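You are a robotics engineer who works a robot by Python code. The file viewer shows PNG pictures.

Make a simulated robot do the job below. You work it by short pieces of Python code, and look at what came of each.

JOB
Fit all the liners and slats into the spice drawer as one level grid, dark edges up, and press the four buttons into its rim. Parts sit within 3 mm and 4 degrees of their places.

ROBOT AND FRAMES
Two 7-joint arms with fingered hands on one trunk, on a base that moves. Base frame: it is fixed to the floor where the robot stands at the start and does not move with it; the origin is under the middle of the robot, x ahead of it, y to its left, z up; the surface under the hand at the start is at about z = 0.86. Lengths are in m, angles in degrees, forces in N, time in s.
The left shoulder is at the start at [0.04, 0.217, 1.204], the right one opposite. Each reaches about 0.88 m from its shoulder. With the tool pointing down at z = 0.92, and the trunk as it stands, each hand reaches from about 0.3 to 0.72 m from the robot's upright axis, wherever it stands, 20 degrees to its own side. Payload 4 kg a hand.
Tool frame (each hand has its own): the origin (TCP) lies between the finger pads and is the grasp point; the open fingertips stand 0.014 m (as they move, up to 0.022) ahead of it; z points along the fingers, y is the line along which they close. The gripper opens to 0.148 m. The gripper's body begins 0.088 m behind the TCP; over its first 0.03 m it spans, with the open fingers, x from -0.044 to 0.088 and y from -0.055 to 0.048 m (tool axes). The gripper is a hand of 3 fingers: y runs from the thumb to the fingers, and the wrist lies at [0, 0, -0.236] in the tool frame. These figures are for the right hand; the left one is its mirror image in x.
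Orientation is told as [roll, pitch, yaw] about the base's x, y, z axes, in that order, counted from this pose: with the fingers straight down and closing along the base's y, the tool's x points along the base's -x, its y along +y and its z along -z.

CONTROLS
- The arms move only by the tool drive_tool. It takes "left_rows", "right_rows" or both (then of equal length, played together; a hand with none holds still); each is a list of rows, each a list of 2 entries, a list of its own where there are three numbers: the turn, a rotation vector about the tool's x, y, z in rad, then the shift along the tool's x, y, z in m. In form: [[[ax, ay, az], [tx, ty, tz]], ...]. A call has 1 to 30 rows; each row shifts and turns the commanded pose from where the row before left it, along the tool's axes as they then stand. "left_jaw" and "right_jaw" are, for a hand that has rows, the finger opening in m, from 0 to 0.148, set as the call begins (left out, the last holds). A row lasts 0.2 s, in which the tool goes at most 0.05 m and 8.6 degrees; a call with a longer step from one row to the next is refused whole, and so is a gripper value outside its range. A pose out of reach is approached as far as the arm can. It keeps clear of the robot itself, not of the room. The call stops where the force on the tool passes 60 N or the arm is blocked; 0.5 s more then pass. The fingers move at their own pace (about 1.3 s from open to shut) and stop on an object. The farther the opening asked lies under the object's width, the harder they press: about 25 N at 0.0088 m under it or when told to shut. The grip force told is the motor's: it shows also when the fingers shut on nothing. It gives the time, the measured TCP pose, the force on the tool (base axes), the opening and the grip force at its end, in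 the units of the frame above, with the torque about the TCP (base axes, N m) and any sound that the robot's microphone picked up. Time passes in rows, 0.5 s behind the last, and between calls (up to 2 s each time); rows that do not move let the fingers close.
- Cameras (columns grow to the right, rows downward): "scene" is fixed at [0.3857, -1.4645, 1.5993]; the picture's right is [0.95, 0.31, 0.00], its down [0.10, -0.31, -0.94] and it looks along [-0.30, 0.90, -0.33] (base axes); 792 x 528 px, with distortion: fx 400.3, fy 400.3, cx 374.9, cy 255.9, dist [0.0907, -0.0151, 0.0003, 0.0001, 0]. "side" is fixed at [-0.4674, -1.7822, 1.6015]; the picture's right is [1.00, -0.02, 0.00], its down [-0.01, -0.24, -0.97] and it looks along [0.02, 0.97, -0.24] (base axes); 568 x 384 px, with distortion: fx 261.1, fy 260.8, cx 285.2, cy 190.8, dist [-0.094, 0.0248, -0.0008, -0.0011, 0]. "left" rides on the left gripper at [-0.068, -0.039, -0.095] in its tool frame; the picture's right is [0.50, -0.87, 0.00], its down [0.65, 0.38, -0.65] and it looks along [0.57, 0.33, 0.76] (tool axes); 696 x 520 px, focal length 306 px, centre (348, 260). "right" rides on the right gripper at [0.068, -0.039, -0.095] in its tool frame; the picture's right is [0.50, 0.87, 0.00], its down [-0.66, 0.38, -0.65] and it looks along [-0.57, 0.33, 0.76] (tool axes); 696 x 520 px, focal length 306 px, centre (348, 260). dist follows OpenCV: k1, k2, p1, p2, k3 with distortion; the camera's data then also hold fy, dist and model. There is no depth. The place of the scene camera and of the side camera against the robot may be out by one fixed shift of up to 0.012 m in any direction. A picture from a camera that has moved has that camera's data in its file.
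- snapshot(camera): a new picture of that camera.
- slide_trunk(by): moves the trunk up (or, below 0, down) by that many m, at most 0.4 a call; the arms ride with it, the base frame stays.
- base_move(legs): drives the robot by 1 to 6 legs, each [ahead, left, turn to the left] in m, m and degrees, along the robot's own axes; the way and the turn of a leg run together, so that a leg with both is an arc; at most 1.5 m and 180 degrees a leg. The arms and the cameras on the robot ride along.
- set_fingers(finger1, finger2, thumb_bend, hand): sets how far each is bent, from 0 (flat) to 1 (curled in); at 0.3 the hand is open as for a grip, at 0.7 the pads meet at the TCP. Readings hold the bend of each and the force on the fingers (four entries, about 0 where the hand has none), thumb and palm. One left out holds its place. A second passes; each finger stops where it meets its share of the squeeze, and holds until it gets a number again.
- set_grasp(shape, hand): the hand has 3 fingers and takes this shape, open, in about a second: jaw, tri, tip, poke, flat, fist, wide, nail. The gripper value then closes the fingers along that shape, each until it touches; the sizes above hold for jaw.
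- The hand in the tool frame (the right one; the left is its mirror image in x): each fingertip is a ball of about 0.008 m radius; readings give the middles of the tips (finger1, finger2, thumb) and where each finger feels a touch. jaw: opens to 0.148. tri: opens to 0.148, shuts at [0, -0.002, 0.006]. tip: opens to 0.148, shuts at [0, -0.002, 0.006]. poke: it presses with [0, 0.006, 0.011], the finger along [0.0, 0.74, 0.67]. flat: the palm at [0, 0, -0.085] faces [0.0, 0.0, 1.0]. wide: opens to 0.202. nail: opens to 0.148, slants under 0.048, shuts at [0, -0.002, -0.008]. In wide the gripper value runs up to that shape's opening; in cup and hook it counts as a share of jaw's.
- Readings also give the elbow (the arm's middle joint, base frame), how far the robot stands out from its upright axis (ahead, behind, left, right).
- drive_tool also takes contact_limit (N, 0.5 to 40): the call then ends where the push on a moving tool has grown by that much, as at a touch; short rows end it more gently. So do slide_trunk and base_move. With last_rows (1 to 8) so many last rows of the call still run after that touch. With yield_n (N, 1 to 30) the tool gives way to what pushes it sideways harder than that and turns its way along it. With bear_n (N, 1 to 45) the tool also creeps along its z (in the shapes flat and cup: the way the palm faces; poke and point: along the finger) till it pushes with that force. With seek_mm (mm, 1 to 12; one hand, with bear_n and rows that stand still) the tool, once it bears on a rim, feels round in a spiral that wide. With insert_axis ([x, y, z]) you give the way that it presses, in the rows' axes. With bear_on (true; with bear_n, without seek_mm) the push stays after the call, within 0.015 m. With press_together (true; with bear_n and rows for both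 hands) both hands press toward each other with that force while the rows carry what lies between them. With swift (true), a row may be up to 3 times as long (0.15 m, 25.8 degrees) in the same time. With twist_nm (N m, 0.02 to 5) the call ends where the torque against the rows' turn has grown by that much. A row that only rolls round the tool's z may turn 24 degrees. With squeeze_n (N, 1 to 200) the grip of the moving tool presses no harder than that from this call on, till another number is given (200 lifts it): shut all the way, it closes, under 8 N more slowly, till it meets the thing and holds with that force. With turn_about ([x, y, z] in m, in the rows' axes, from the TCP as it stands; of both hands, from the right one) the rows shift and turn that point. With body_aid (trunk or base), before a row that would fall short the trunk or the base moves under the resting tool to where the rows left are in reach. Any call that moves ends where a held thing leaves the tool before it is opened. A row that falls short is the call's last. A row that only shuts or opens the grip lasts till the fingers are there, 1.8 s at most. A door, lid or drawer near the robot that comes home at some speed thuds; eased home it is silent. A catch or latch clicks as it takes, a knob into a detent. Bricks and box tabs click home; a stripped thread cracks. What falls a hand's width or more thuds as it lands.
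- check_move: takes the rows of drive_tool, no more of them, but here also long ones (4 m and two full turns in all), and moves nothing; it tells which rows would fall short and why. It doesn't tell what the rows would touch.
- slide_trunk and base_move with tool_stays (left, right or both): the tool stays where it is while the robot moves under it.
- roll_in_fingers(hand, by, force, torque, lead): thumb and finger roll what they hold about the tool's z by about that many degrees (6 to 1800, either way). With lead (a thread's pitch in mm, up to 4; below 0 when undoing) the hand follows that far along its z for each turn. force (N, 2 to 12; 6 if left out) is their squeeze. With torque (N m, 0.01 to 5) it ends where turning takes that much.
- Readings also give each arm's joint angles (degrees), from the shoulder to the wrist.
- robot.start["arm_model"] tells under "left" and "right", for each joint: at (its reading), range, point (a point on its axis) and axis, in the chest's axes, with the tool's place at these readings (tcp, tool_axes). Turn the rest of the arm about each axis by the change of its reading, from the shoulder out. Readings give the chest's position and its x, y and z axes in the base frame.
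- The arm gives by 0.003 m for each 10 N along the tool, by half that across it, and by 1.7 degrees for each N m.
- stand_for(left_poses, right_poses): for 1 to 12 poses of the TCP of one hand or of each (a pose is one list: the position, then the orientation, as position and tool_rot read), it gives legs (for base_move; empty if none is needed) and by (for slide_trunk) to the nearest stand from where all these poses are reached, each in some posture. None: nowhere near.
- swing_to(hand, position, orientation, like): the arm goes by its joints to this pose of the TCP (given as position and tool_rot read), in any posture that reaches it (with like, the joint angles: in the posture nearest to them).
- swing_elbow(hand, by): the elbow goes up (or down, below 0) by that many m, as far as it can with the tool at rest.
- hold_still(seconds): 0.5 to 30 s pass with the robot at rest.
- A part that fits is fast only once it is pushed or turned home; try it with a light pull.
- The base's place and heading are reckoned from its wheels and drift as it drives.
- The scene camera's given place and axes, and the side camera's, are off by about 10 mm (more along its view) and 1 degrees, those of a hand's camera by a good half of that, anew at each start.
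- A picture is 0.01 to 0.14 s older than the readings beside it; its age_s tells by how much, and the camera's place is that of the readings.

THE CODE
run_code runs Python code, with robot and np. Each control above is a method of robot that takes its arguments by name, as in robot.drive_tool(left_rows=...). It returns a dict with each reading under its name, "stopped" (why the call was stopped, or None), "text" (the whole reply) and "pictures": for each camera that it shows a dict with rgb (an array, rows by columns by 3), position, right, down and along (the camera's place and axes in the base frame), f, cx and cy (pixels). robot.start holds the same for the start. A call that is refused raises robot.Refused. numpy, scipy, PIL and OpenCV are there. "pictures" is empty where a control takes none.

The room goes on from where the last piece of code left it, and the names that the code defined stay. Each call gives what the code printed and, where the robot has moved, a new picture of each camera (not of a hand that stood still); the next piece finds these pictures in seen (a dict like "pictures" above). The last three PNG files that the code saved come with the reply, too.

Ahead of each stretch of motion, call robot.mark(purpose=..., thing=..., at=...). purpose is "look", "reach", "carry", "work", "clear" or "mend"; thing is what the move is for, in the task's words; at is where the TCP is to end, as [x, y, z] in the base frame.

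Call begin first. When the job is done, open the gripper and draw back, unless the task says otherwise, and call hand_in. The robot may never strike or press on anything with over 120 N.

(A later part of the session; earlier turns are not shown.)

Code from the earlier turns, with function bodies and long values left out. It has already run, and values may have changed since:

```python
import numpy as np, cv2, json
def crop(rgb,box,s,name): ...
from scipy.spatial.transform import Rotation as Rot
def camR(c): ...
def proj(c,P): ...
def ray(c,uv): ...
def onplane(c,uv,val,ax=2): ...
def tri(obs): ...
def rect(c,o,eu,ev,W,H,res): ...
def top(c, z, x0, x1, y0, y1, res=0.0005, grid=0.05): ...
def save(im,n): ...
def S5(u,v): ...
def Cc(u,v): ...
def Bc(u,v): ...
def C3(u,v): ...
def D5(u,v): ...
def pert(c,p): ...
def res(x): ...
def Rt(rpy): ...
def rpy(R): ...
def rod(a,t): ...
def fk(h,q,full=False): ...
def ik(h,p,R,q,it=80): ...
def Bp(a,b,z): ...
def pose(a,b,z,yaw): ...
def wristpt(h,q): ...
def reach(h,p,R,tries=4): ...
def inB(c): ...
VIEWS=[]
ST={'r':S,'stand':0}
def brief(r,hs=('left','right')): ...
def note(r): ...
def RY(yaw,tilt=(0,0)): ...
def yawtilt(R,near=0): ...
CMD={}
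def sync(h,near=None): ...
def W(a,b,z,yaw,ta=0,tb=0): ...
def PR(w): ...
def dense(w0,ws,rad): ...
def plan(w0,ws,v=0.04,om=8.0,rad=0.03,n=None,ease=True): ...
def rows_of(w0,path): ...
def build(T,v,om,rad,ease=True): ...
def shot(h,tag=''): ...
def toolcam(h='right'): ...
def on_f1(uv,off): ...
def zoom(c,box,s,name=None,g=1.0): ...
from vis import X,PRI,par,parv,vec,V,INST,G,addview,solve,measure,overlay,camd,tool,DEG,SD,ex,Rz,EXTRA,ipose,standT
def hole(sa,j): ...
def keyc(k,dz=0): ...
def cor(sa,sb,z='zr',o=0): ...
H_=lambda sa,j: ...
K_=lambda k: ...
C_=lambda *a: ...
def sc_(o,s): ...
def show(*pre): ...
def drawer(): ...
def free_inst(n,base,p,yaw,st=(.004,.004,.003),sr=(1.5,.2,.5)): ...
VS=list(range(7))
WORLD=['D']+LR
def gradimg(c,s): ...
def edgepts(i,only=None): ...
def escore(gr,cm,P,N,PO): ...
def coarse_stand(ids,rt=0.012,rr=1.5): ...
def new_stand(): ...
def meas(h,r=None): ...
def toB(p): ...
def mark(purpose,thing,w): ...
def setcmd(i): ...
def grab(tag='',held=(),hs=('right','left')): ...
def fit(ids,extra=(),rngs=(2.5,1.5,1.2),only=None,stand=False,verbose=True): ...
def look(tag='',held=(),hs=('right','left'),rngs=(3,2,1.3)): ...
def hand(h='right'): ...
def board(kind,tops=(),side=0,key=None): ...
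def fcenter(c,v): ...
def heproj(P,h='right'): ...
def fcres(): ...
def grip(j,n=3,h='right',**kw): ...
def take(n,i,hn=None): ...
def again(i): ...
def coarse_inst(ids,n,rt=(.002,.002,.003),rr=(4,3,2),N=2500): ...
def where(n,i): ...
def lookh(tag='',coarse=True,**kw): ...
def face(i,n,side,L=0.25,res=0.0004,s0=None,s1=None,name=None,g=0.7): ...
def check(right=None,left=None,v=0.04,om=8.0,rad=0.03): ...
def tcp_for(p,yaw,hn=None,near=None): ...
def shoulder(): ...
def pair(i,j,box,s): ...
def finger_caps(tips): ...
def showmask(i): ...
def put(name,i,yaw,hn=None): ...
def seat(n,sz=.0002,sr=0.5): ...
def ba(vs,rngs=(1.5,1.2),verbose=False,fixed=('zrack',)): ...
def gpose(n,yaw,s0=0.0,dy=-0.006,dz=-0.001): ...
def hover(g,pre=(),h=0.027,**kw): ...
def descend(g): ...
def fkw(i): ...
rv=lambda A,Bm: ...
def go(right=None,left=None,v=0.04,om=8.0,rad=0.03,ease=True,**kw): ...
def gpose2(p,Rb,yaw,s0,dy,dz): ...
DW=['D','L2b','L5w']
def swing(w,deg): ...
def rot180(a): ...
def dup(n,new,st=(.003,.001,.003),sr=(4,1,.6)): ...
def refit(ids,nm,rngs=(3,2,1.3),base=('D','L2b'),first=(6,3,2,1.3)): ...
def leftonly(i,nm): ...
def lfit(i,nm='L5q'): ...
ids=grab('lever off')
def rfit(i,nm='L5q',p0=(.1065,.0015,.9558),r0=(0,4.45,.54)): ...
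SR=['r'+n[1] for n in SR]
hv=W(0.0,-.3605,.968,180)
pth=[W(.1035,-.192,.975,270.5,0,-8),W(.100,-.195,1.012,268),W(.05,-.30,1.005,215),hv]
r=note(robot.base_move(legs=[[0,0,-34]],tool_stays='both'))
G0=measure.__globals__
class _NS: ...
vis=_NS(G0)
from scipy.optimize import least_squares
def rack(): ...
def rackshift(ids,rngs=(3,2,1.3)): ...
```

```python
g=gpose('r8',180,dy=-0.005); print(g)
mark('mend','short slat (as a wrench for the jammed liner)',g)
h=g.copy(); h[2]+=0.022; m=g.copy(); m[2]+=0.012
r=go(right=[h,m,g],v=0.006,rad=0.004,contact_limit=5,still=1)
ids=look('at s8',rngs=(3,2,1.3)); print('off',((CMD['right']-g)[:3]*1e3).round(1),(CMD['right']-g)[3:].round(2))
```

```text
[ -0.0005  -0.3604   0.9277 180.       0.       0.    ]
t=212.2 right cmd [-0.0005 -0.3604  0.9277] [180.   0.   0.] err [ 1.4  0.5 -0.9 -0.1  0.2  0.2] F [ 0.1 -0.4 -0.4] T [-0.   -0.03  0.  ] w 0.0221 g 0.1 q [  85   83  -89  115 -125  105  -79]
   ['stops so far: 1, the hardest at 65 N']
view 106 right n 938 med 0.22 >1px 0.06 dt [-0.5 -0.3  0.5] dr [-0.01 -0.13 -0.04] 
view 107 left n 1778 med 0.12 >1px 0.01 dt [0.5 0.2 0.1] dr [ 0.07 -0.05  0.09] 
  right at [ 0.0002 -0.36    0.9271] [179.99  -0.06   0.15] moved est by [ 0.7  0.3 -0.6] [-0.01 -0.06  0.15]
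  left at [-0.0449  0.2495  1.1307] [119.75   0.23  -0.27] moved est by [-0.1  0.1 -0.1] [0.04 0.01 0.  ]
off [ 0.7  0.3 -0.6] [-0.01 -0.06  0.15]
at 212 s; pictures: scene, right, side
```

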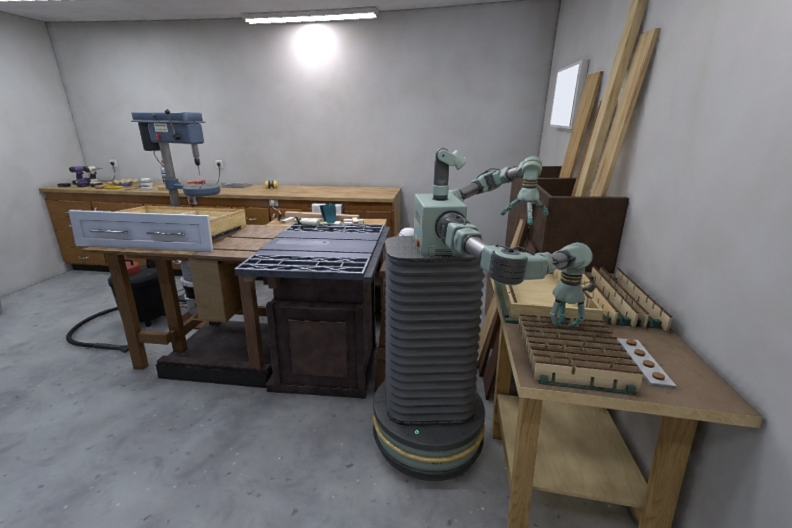

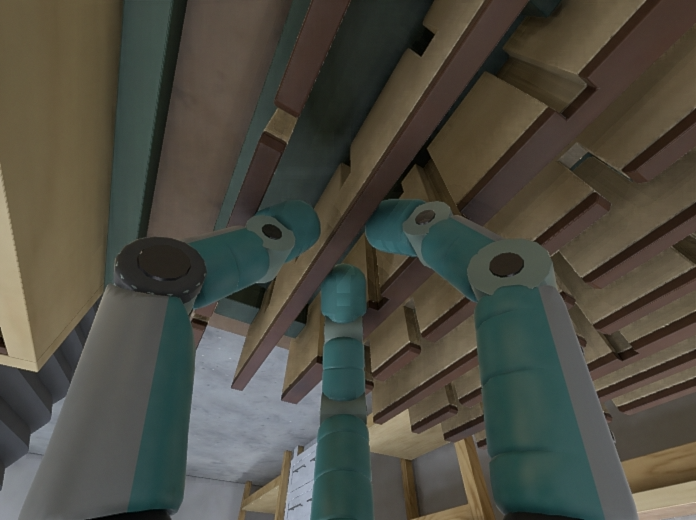

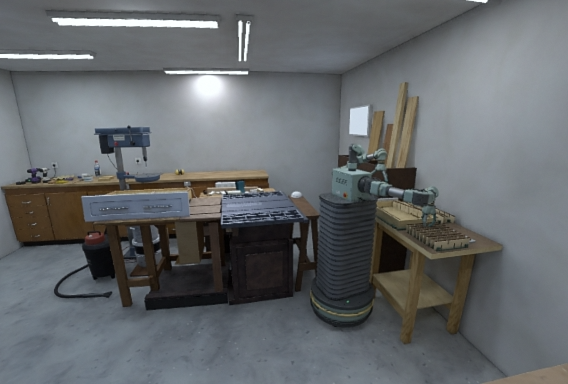

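```python
hn=take('r8',ids[0],'s8h%d'%ids[0])
grip(0.0,3)
w=CMD['right'].copy()
tm=np.array([.0952,-.2311,1.044]); t=tcp_for(tm,178.5); print(t)
mark('mend','short slat (as a wrench for the jammed liner)',t)
w1=w.copy(); w1[2]+=0.025
r=go(right=[w1],v=0.010); hand()
w2=w.copy(); w2[2]=1.02; w3=t.copy(); w3[:2]=(w[:2]+t[:2])/2; w3[2]=1.05
r=go(right=[w2,w3,t],v=0.03,rad=0.02); hand()
ids=lookh('s8 over tongue')
save(overlay(ids[0],s=2),'a.png'); save(overlay(ids[1],box=(280,280,560,520),s=4),'b.png')
```

```text
t=214.4 None F [-0.1  0.2 -1.2] T [0.03 0.01 0.01]
  tips [[6.9, 5.2, 3.5], [-3.6, 5.2, 5.1], [-0.2, -13.6, 5.6]] ff [0.0, 0.1, 0.0, 0.0, 24.6, 0.1] w 0.0077 g 25.3 [('right_touch', [None, None, [0.0001, -0.0083, 0.0049]])]
[  0.0958  -0.2358   1.0424 178.5762  -0.4015   0.1669]
t=215.7 right cmd [ 0.0002 -0.36    0.9521] [179.99  -0.06   0.15] err [-0.6 -1.2  1.7 -0.1  0.2 -0. ] F [0.5 1.2 0.2] T [ 0.02  0.02 -0.02] w 0.0077 g 25.2 q [  88   84  -87  115 -126  111  -82]
   ['stops so far: 1, the hardest at 65 N']
  tips [[6.9, 5.2, 3.5], [-3.6, 5.2, 5.1], [-0.2, -13.6, 5.6]] ff [0.0, 0.0, 0.0, 0.0, 24.5, 0.1] w 0.0077 g 25.2 [('right_touch', [None, None, [-0.0005, -0.0081, 0.004]])]
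t=218.2 right cmd [ 0.0958 -0.2358  1.0424] [178.58  -0.4    0.17] err [-2.1 -1.3  1.6 -0.3  0.1 -0.4] F [ 0.1  0.1 -0.6] T [-0.02  0.02  0.01] w 0.0077 g 24.3 q [  96   58  -82   99 -131  128  -80]
   ['stops so far: 1, the hardest at 65 N']
  tips [[6.9, 5.2, 3.5], [-3.6, 5.2, 5.1], [-0.2, -13.6, 5.6]] ff [0.0, 0.0, 0.0, 0.0, 24.4, 0.1] w 0.0077 g 24.3 [('right_touch', [None, None, [-0.0006, -0.0075, 0.005]])]
view 108 right n 599 med 0.16 >1px 0.08 dt [ 0.4  0.4 -1. ] dr [-0.07  0.06  0.09] 
view 109 left n 1701 med 0.12 >1px 0.00 dt [0.4 0.3 0.1] dr [ 0.06 -0.05  0.09] 
  right at [ 0.0939 -0.2366  1.0449] [178.45  -0.31  -0.13] moved est by [-1.9 -0.9  2.5] [-0.13  0.09 -0.3 ]
  left at [-0.045   0.2496  1.1308] [119.75   0.21  -0.29] moved est by [-0.1  0.2  0.1] [-0.01 -0.01 -0.02]
  coarse s8h108 [-0.9  0.1  1.1] [ 1.65 -0.47  0.01] score 0.80
view 108 right n 811 med 0.15 >1px 0.03 dt [ 0.5  0.3 -1.1] dr [-0.07  0.08  0.08] 
view 109 left n 1793 med 0.13 >1px 0.00 dt [0.4 0.3 0.1] dr [ 0.07 -0.05  0.09] 
  right at [ 0.094  -0.2367  1.0448] [178.44  -0.31  -0.11] moved est by [ 0.1 -0.  -0.1] [-0.01 -0.    0.02]
s8h108.t0=0.32(0.09)  s8h108.t1=-4.62(0.06)  s8h108.t2=-3.05(0.12)  s8h108.r0=1.61(0.10)  s8h108.r1=-0.27(0.07)  s8h108.r2=0.09(0.04)
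  s8h108 top-mid [  94.4 -232.  1047.8] yaw 178.45 up tilt(a,b) 0.04 1.51 bottom ends [ -37.6 -230.   987.8] [ 226.3 -237.2  987.8]
  pts {'right': 219, 'left': 91}
at 218 s; pictures: scene, right, side, a.png, b.png
```

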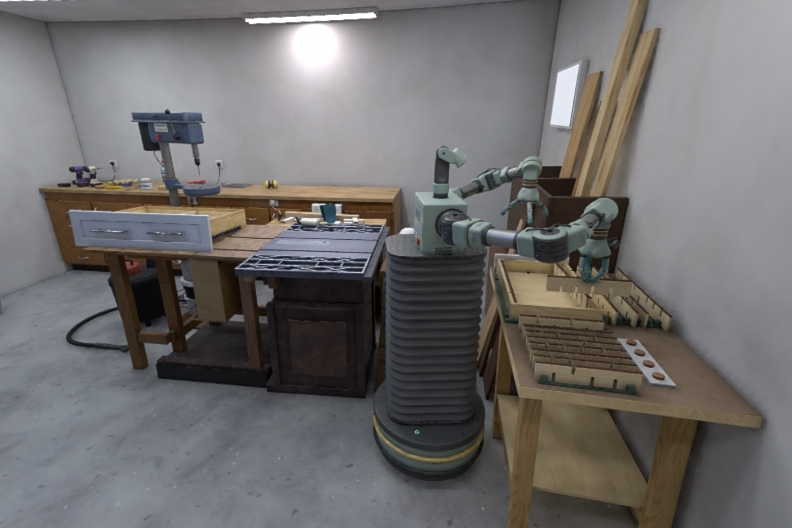

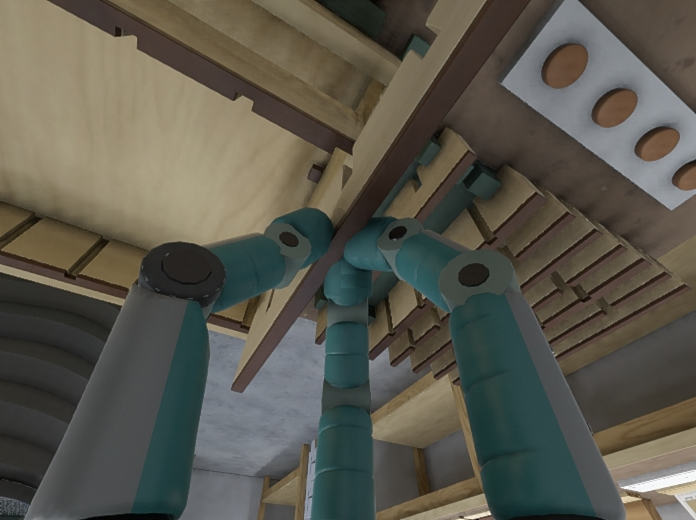

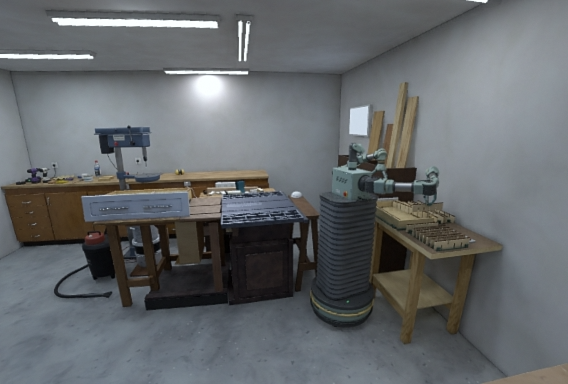

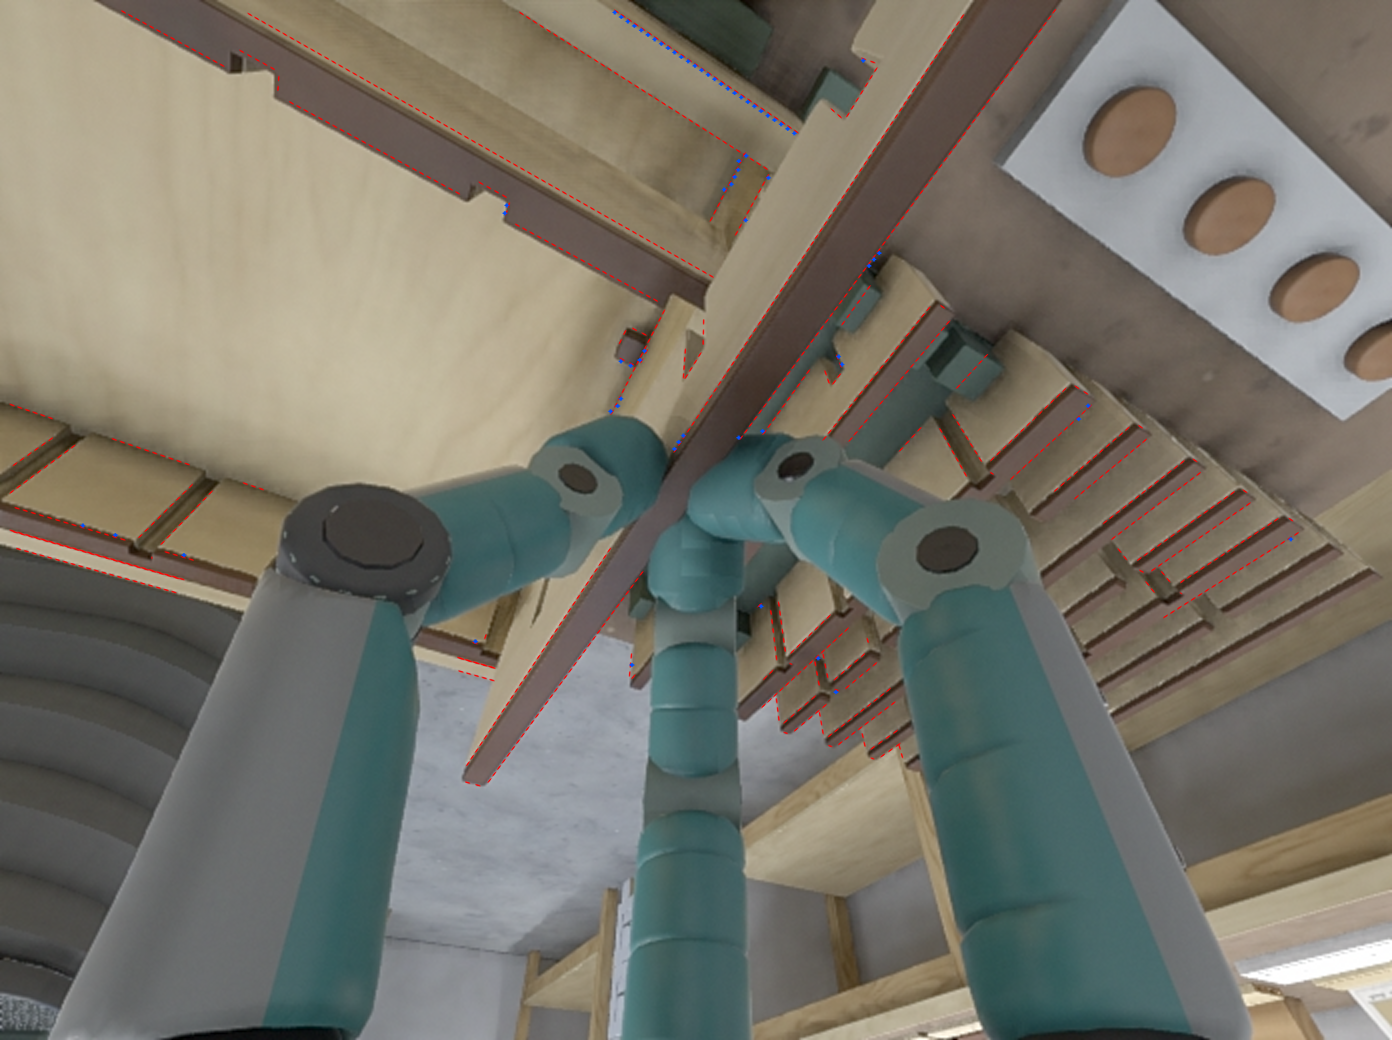

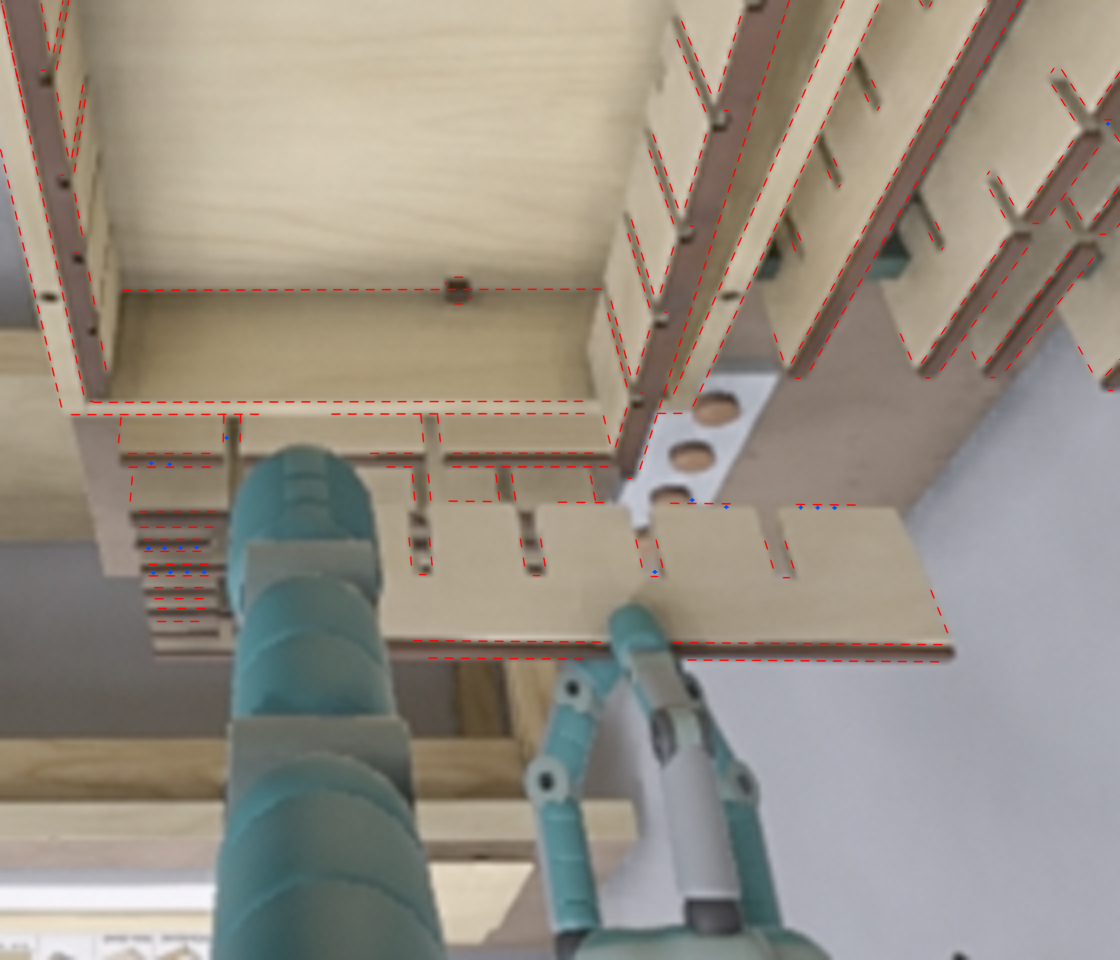

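```python
def tcp_for2(p,Rb,hn=None):
    hn=hn or ST['held']; Rh=INST[hn]['R']@ex(vec(hn+'.r',3)); R=Rb@Rh.T
    y,t=yawtilt(R,CMD['right'][3]); return np.r_[np.array(p)-R@vec(hn+'.t',3),y,t]
def wrench_pose(up,n=None,s=-.2332):
    p,R=ipose(n or DW[-1],VS[-1]); Rb=R@Rz(88.0*DEG)
    notch=p+R@[s,-(X['tl']/2-(X['tl']-X['gd'])/2),.030+up]
    return notch-Rb[:,0]*X['ga1'],Rb
def wrench_err():
    p,R=ipose(DW[-1],VS[-1]); q,Q=ipose(ST['held'],ST['ids'][0]); o=[]
    for h in (-.03,-.06): o.append((R.T@(q+Q@[X['ga1'],0,h]-p)-[-.2332,-X['gd']/2,0])*1e3)
    print('  notch roof/mouth vs tongue top (s,y,z)',o[0].round(1),o[1].round(1),'rel rot',(Rot.from_matrix((R@Rz(88*DEG)).T@Q).as_rotvec()/DEG).round(2))
dup(DW[-1],'L5b1',st=(.0005,.0005,.001),sr=(1,.1,.05))
for i in ids: V[i]['insts']=[('L5b1' if n.startswith('L5') else n) for n in V[i]['insts']]; V[i]['obs']={}
fit(ids,extra=['L5b1',ST['held']],rngs=(2,1.3)); where('L5b1',ids[0]); setcmd(ids[0]); wrench_err()
t=tcp_for2(*wrench_pose(0.033)); print(t)
mark('mend','short slat (as a wrench for the jammed liner)',tcp_for2(*wrench_pose(0.0)))
r=go(right=[t],v=0.005,om=1.5,still=1)
ids=lookh('s8 at tongue'); wrench_err()
```

```text
view 108 right n 934 med 0.13 >1px 0.05 dt [ 0.5  0.5 -0.9] dr [-0.09  0.06  0.1 ] 
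view 109 left n 1793 med 0.12 >1px 0.01 dt [0.5 0.3 0.2] dr [ 0.06 -0.03  0.08] 
  L5b1 top-mid [106.1   1.7 956.8] yaw 90.48 up tilt(a,b) -0.58 4.48 bottom ends [ 108.6 -234.2  915.2] [104.7 228.3 878.9]
  right at [ 0.0939 -0.2365  1.0449] [178.46  -0.32  -0.13] moved est by [-0.1  0.2  0.1] [ 0.02 -0.01 -0.02]
  notch roof/mouth vs tongue top (s,y,z) [-5.7 -0.1 42.6] [-4.2  0.2 12.6] rel rot [-2.93 -0.68 -0.02]
[  0.0935  -0.2302   1.0349 178.5034  -3.2679  -0.7346]
t=219.6 right cmd [ 0.0935 -0.2302  1.0349] [178.5   -3.27  -0.73] err [ 1.9  1.4 -1.   0.3  0.1  0.2] F [ 0.6  0.2 -0.7] T [-0.02 -0.01  0.01] w 0.0077 g 24.7 q [  96   56  -84  100 -133  128  -78]
   ['stops so far: 1, the hardest at 65 N']
view 110 right n 680 med 0.13 >1px 0.06 dt [-0.6  0.5 -0.2] dr [-0.01 -0.06  0.05] 
view 111 left n 1666 med 0.11 >1px 0.01 dt [0.6 0.3 0.2] dr [ 0.07 -0.03  0.08] 
  right at [ 0.094  -0.2294  1.0345] [178.9   -3.21  -0.49] moved est by [ 0.5  0.8 -0.4] [0.4  0.06 0.24]
  left at [-0.0447  0.2498  1.1307] [119.74   0.22  -0.26] moved est by [ 0.3  0.2 -0.1] [-0.    0.    0.03]
  coarse s8h110 [-0.   0.2 -0.6] [-0.22  0.15  0.02] score 0.80
view 110 right n 868 med 0.13 >1px 0.01 dt [-0.7  0.5 -0.3] dr [-0.02 -0.05  0.05] 
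view 111 left n 1755 med 0.12 >1px 0.00 dt [0.6 0.3 0.2] dr [ 0.07 -0.03  0.08] 
  right at [ 0.094  -0.2293  1.0344] [178.91  -3.22  -0.48] moved est by [-0.  0. -0.] [ 0.   -0.01  0.  ]
s8h110.t0=0.86(0.10)  s8h110.t1=-4.71(0.06)  s8h110.t2=-3.27(0.12)  s8h110.r0=1.58(0.10)  s8h110.r1=-0.28(0.07)  s8h110.r2=0.08(0.04)
  s8h110 top-mid [  94.9 -224.5 1037.4] yaw 178.92 up tilt(a,b) -0.34 4.38 bottom ends [ -36.7 -226.6  976.6] [ 227.3 -231.6  978.6]
  pts {'right': 219, 'left': 91}
  notch roof/mouth vs tongue top (s,y,z) [ 1.1 -0.9 32.7] [ 1.1 -0.7  2.7] rel rot [-0.09 -0.24  0.41]
at 220 s; pictures: scene, right, side
```

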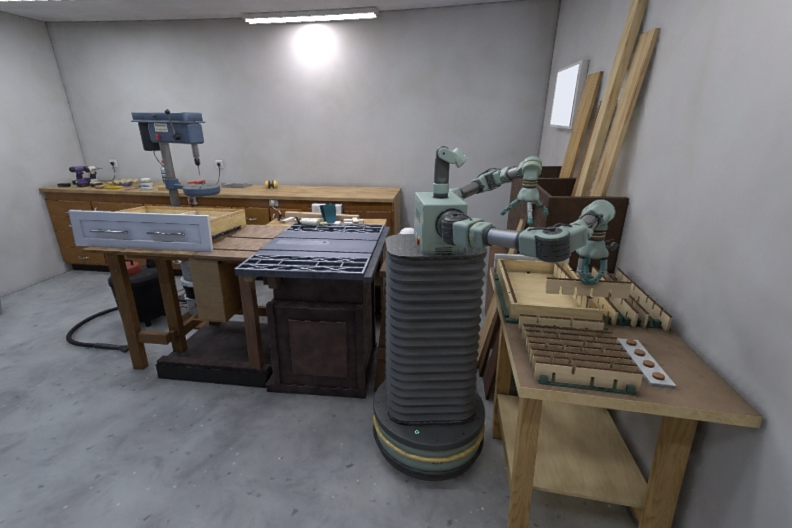

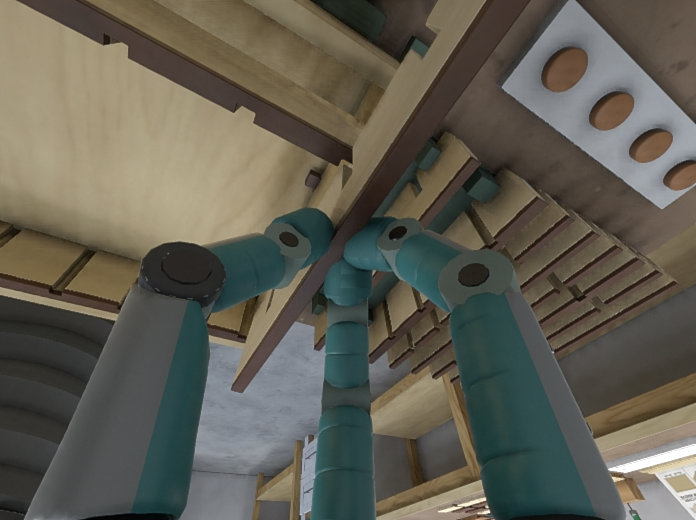

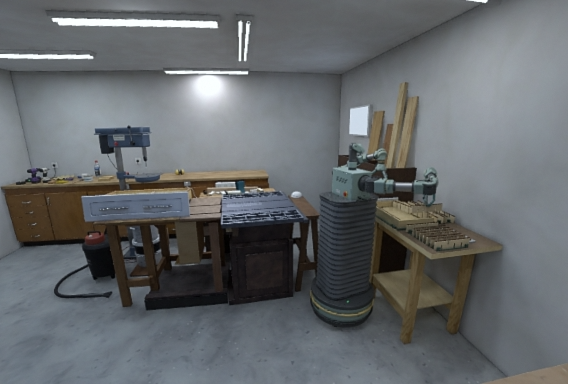

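```python
a=tcp_for2(*wrench_pose(0.029)); b=tcp_for2(*wrench_pose(-0.001))
r=go(right=[a,b],v=0.004,om=1.5,rad=0.002,contact_limit=3,still=1); hand()
ids=lookh('s8 on tongue'); wrench_err()
save(overlay(ids[0],s=2),'a.png'); save(zoom(V[ids[1]],(340,300,560,500),5,None,.8),'b.png')
```

```text
t=222.1 right cmd [ 0.0933 -0.2329  1.0008] [178.51  -3.31  -0.73] err [ 1.2 -0.1 -0.3 -0.2 -0.2 -0.3] F [-0.6  0.2  1. ] T [ 0.02  0.02 -0.01] w 0.0077 g 25.1 q [  91   58  -83  102 -134  123  -75]
   ['stops so far: 1, the hardest at 65 N']
  tips [[5.2, 4.9, 4.9], [-3.6, 5.2, 5.1], [-0.2, -13.6, 5.6]] ff [0.0, 0.0, 0.1, 0.0, 25.1, 0.0] w 0.0077 g 25.1 [('right_touch', [None, None, [0.0002, -0.0082, 0.0047]])]
view 112 right n 725 med 0.20 >1px 0.03 dt [0.  0.4 1. ] dr [0.   0.05 0.07] 
view 113 left n 1664 med 0.13 >1px 0.01 dt [ 0.3 -0.2  1.7] dr [ 0.16 -0.14  0.  ] 
  right at [ 0.094  -0.2336  1.0014] [178.31  -3.54  -0.94] moved est by [ 0.6 -0.7  0.6] [-0.2  -0.23 -0.21]
  left at [-0.0449  0.25    1.1305] [119.76   0.19  -0.28] moved est by [-0.2  0.1 -0.2] [ 0.02 -0.02 -0.02]
  coarse s8h112 [-0.2 -0.1  0.6] [-0.18 -0.63  0.19] score 0.79
view 112 right n 935 med 0.18 >1px 0.01 dt [-0.   0.4  1. ] dr [-0.    0.05  0.07] 
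view 113 left n 1727 med 0.13 >1px 0.00 dt [ 0.3 -0.3  1.7] dr [ 0.16 -0.14  0.  ] 
  right at [ 0.094  -0.2336  1.0014] [178.31  -3.54  -0.94] moved est by [-0.  0. -0.] [-0. -0. -0.]
s8h112.t0=0.95(0.08)  s8h112.t1=-4.75(0.06)  s8h112.t2=-3.55(0.13)  s8h112.r0=1.24(0.11)  s8h112.r1=-0.56(0.07)  s8h112.r2=0.36(0.04)
  s8h112 top-mid [  95.  -228.6 1004.6] yaw 178.60 up tilt(a,b) -0.52 4.36 bottom ends [ -36.4 -230.   943.4] [ 227.5 -236.4  946.2]
  pts {'right': 220, 'left': 76}
  notch roof/mouth vs tongue top (s,y,z) [-0.6 -0.7 -0.3] [ -0.5  -0.7 -30.3] rel rot [-0.11 -0.06  0.08]
at 222 s; pictures: scene, right, side, a.png, b.png
```

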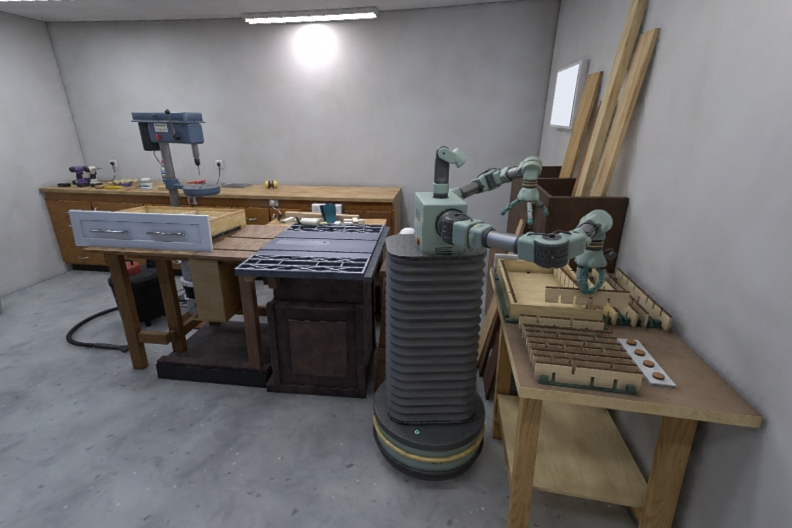

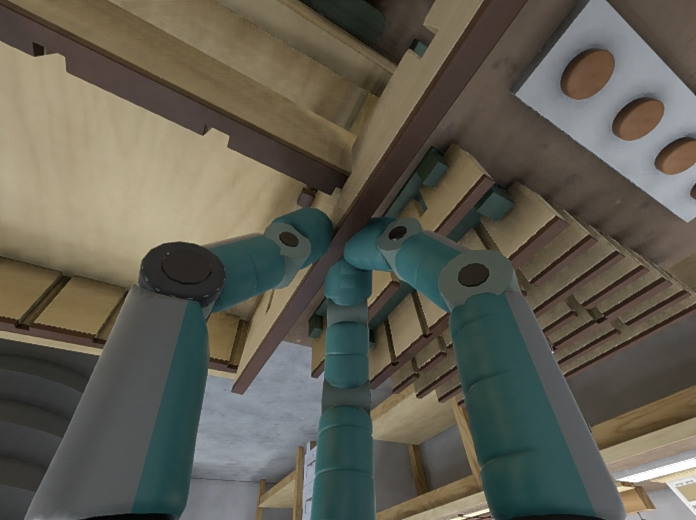

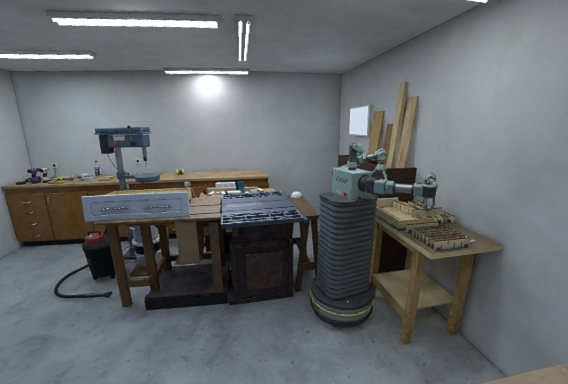

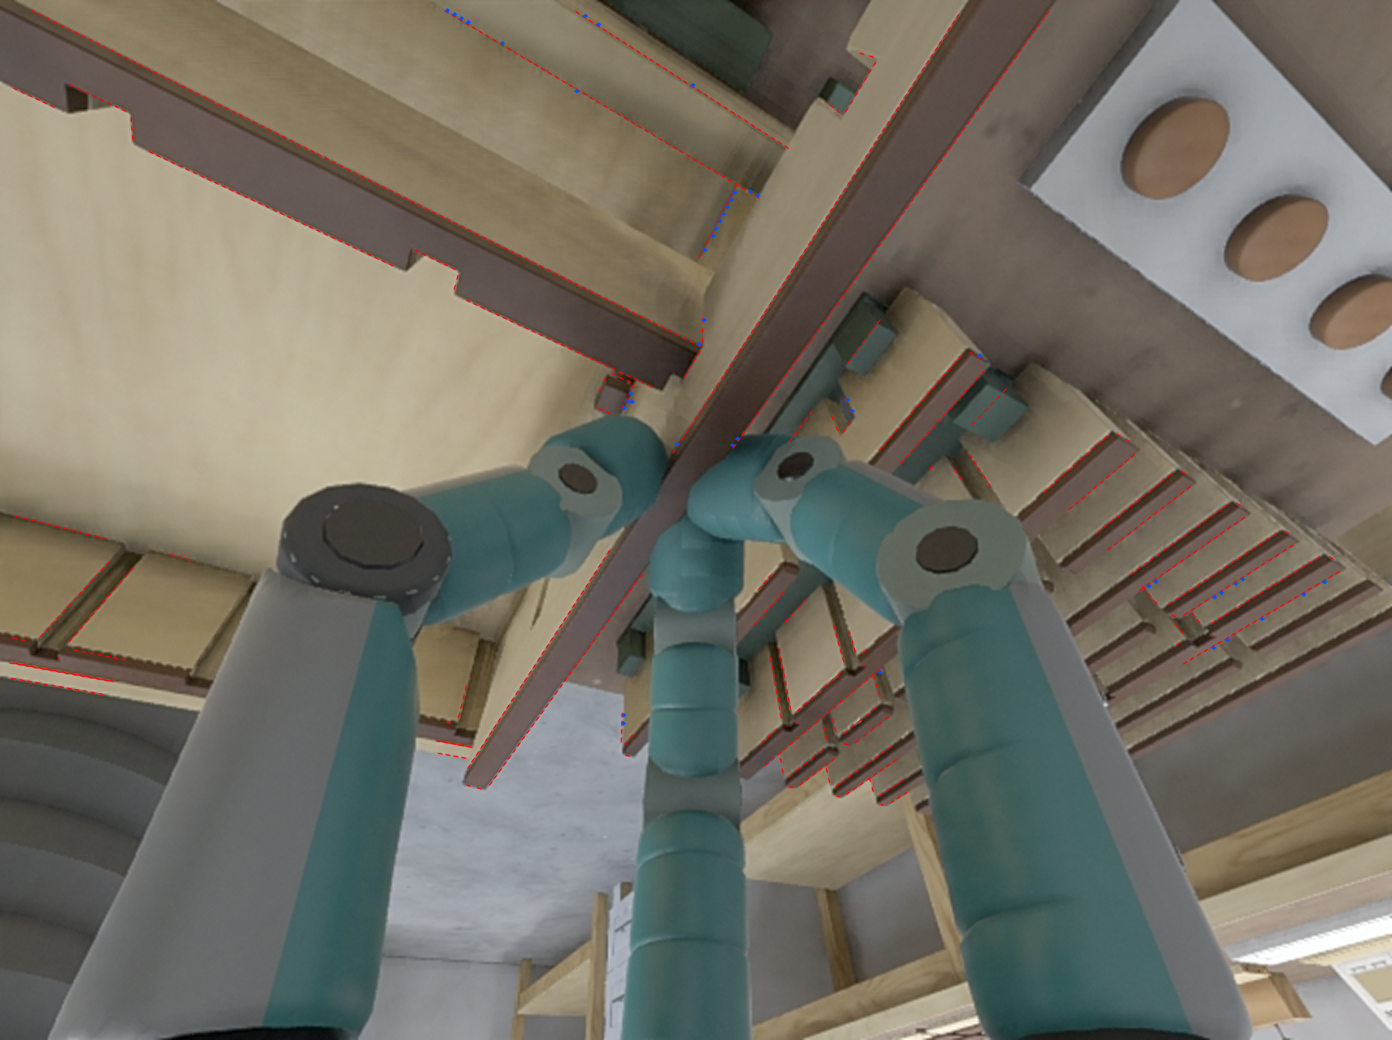

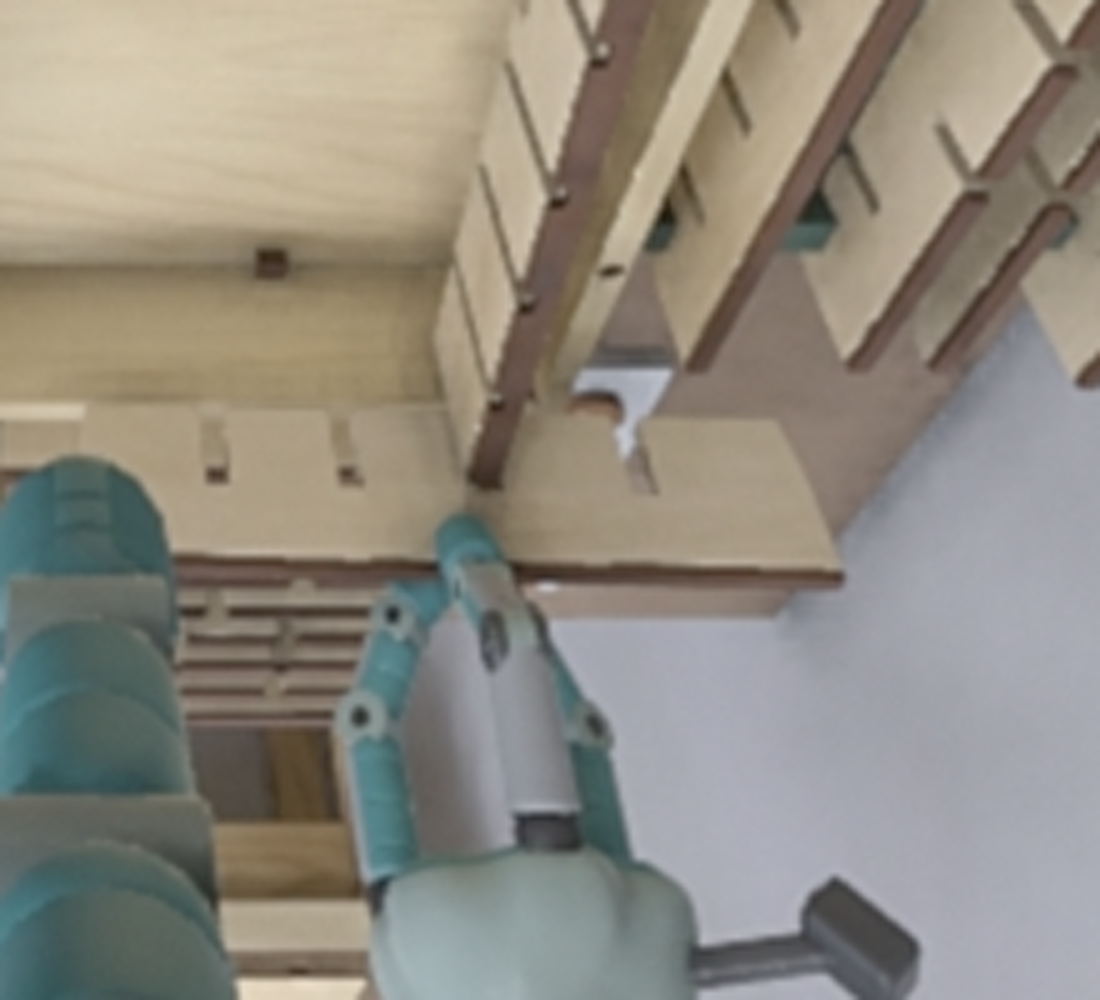

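```python
put('w8',ids[0],180); X['w8.r0']=-4.4*DEG*(1 if False else 1); 
q,Q=ipose('s8h112',ids[0]); rv=Rot.from_matrix(Rz(np.pi+X['w8.r2']).T@Q).as_rotvec(); X['w8.r0'],X['w8.r1']=rv[:2]
for k in range(3): PRI['w8.r%d'%k]=(X['w8.r%d'%k],5*DEG)
DW.insert(2,'w8')
def press_pose(n,s,h=0.0,tilt=1.0):
    q,Q=ipose(n,VS[-1]); p=q+Q@[s,0,.014+h]; R=Q@Rz(-np.pi)@RY(180); y,t=yawtilt(R,180); return np.r_[p,y,t*tilt]
t=press_pose('w8',.117,0.010); print(t)
mark('mend','far long liner',t)
grip(0.021,3)
w=CMD['right'].copy(); w1=w.copy(); w1[2]+=.024; w1[1]+=.002; w1[0]-=.002
r=go(right=[w1],v=0.012)
r=go(right=[t],v=0.025,right_jaw=0.0,still=1); hand()
def wl(tag,rr=(4,4,3),rt=(.002,.002,.002),lin=True):
    o=[n for n in DW if n[0]=='w'][0]; k=len(VIEWS); nw='w%d'%k; nl='L5c%d'%k
    dup(o,nw,st=(.004,.004,.004),sr=(6,10,5)); dup(DW[-1],nl,st=(.006,.001,.004),sr=(10,.6,.3))
    ids=grab(tag); base=[n for n in WORLD if n not in (nw,nl)]
    fit(ids,only=base,rngs=(4,2,1.3),verbose=False)
    coarse_inst(ids,nw,rt=rt,rr=rr)
    fit(ids,extra=[nw,nl],rngs=(3,2,1.3,1.3))
    VS.extend(ids); ST['ids']=ids; where(nw,ids[0]); where(nl,ids[0]); return ids,nw,nl
ids,nw,nl=wl('over handle'); setcmd(ids[0]); save(overlay(ids[0],s=2),'a.png'); save(overlay(ids[1],(280,280,560,520),s=4),'b.png')
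```

```text
[ -0.0222  -0.224    1.0273 178.6018  -4.3659  -0.5169]
t=223.6 None F [0.3 0.1 0.1] T [0.04 0.04 0.  ]
  tips [[14.9, 9.1, 5.6], [-15.5, 9.2, 5.7], [0.5, -18.6, 5.3]] ff [0.0, 0.0, 0.1, 0.0, 0.1, 0.1] w 0.0217 g 0.0 []
t=224.8 right cmd [ 0.092  -0.2316  1.0254] [178.31  -3.54  -0.94] err [ 1.6  1.1 -0.6 -0.   0.1 -0.1] F [-0.1  0.4 -0.1] T [ 0.03 -0.03 -0.05] w 0.0222 g 0.1 q [  95   57  -84  101 -133  126  -76]
   ['stops so far: 1, the hardest at 65 N']
t=226.6 right cmd [-0.0222 -0.224   1.0273] [178.6   -4.37  -0.52] err [ 1.1  0.  -0.8 -0.2  0.2  0.1] F [ 0.   0.7 -0.5] T [-0.04 -0.01  0.  ] w 0.0 g 24.9 q [  93   64  -80  127 -130  130  -60]
   ['stops so far: 1, the hardest at 65 N']
  tips [[5.3, 4.1, 6.4], [-4.9, 3.9, 6.0], [-1.2, -4.8, 5.7]] ff [0.0, 0.0, 0.0, 0.1, 0.1, 0.0] w 0.0 g 24.9 []
  coarse w114 [ 2.2 -0.5  0.4] [ 0.76  1.83 -0.23] score 0.75
view 114 right n 1141 med 0.24 >1px 0.05 dt [-1.3  1.9  0.2] dr [-0.14 -0.05  0.14] 
view 115 left n 1763 med 0.11 >1px 0.01 dt [ 0.4 -0.2  1.9] dr [ 0.16 -0.11 -0.01] 
  w114 top-mid [  90.9 -228.2 1003.9] yaw 179.27 up tilt(a,b) -3.81 4.67 bottom ends [ -36.8 -231.4  935.3] [ 226.6 -234.7  953.2]
  L5c114 top-mid [106.4   1.6 957.1] yaw 90.47 up tilt(a,b) -0.19 4.50 bottom ends [ 108.4 -234.3  915.5] [104.7 228.2 879. ]
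  right at [-0.0215 -0.2246  1.0273] [178.4   -4.25  -0.5 ] moved est by [ 0.7 -0.6  0.1] [-0.2   0.12  0.01]
at 227 s; pictures: scene, right, side, a.png, b.png
```

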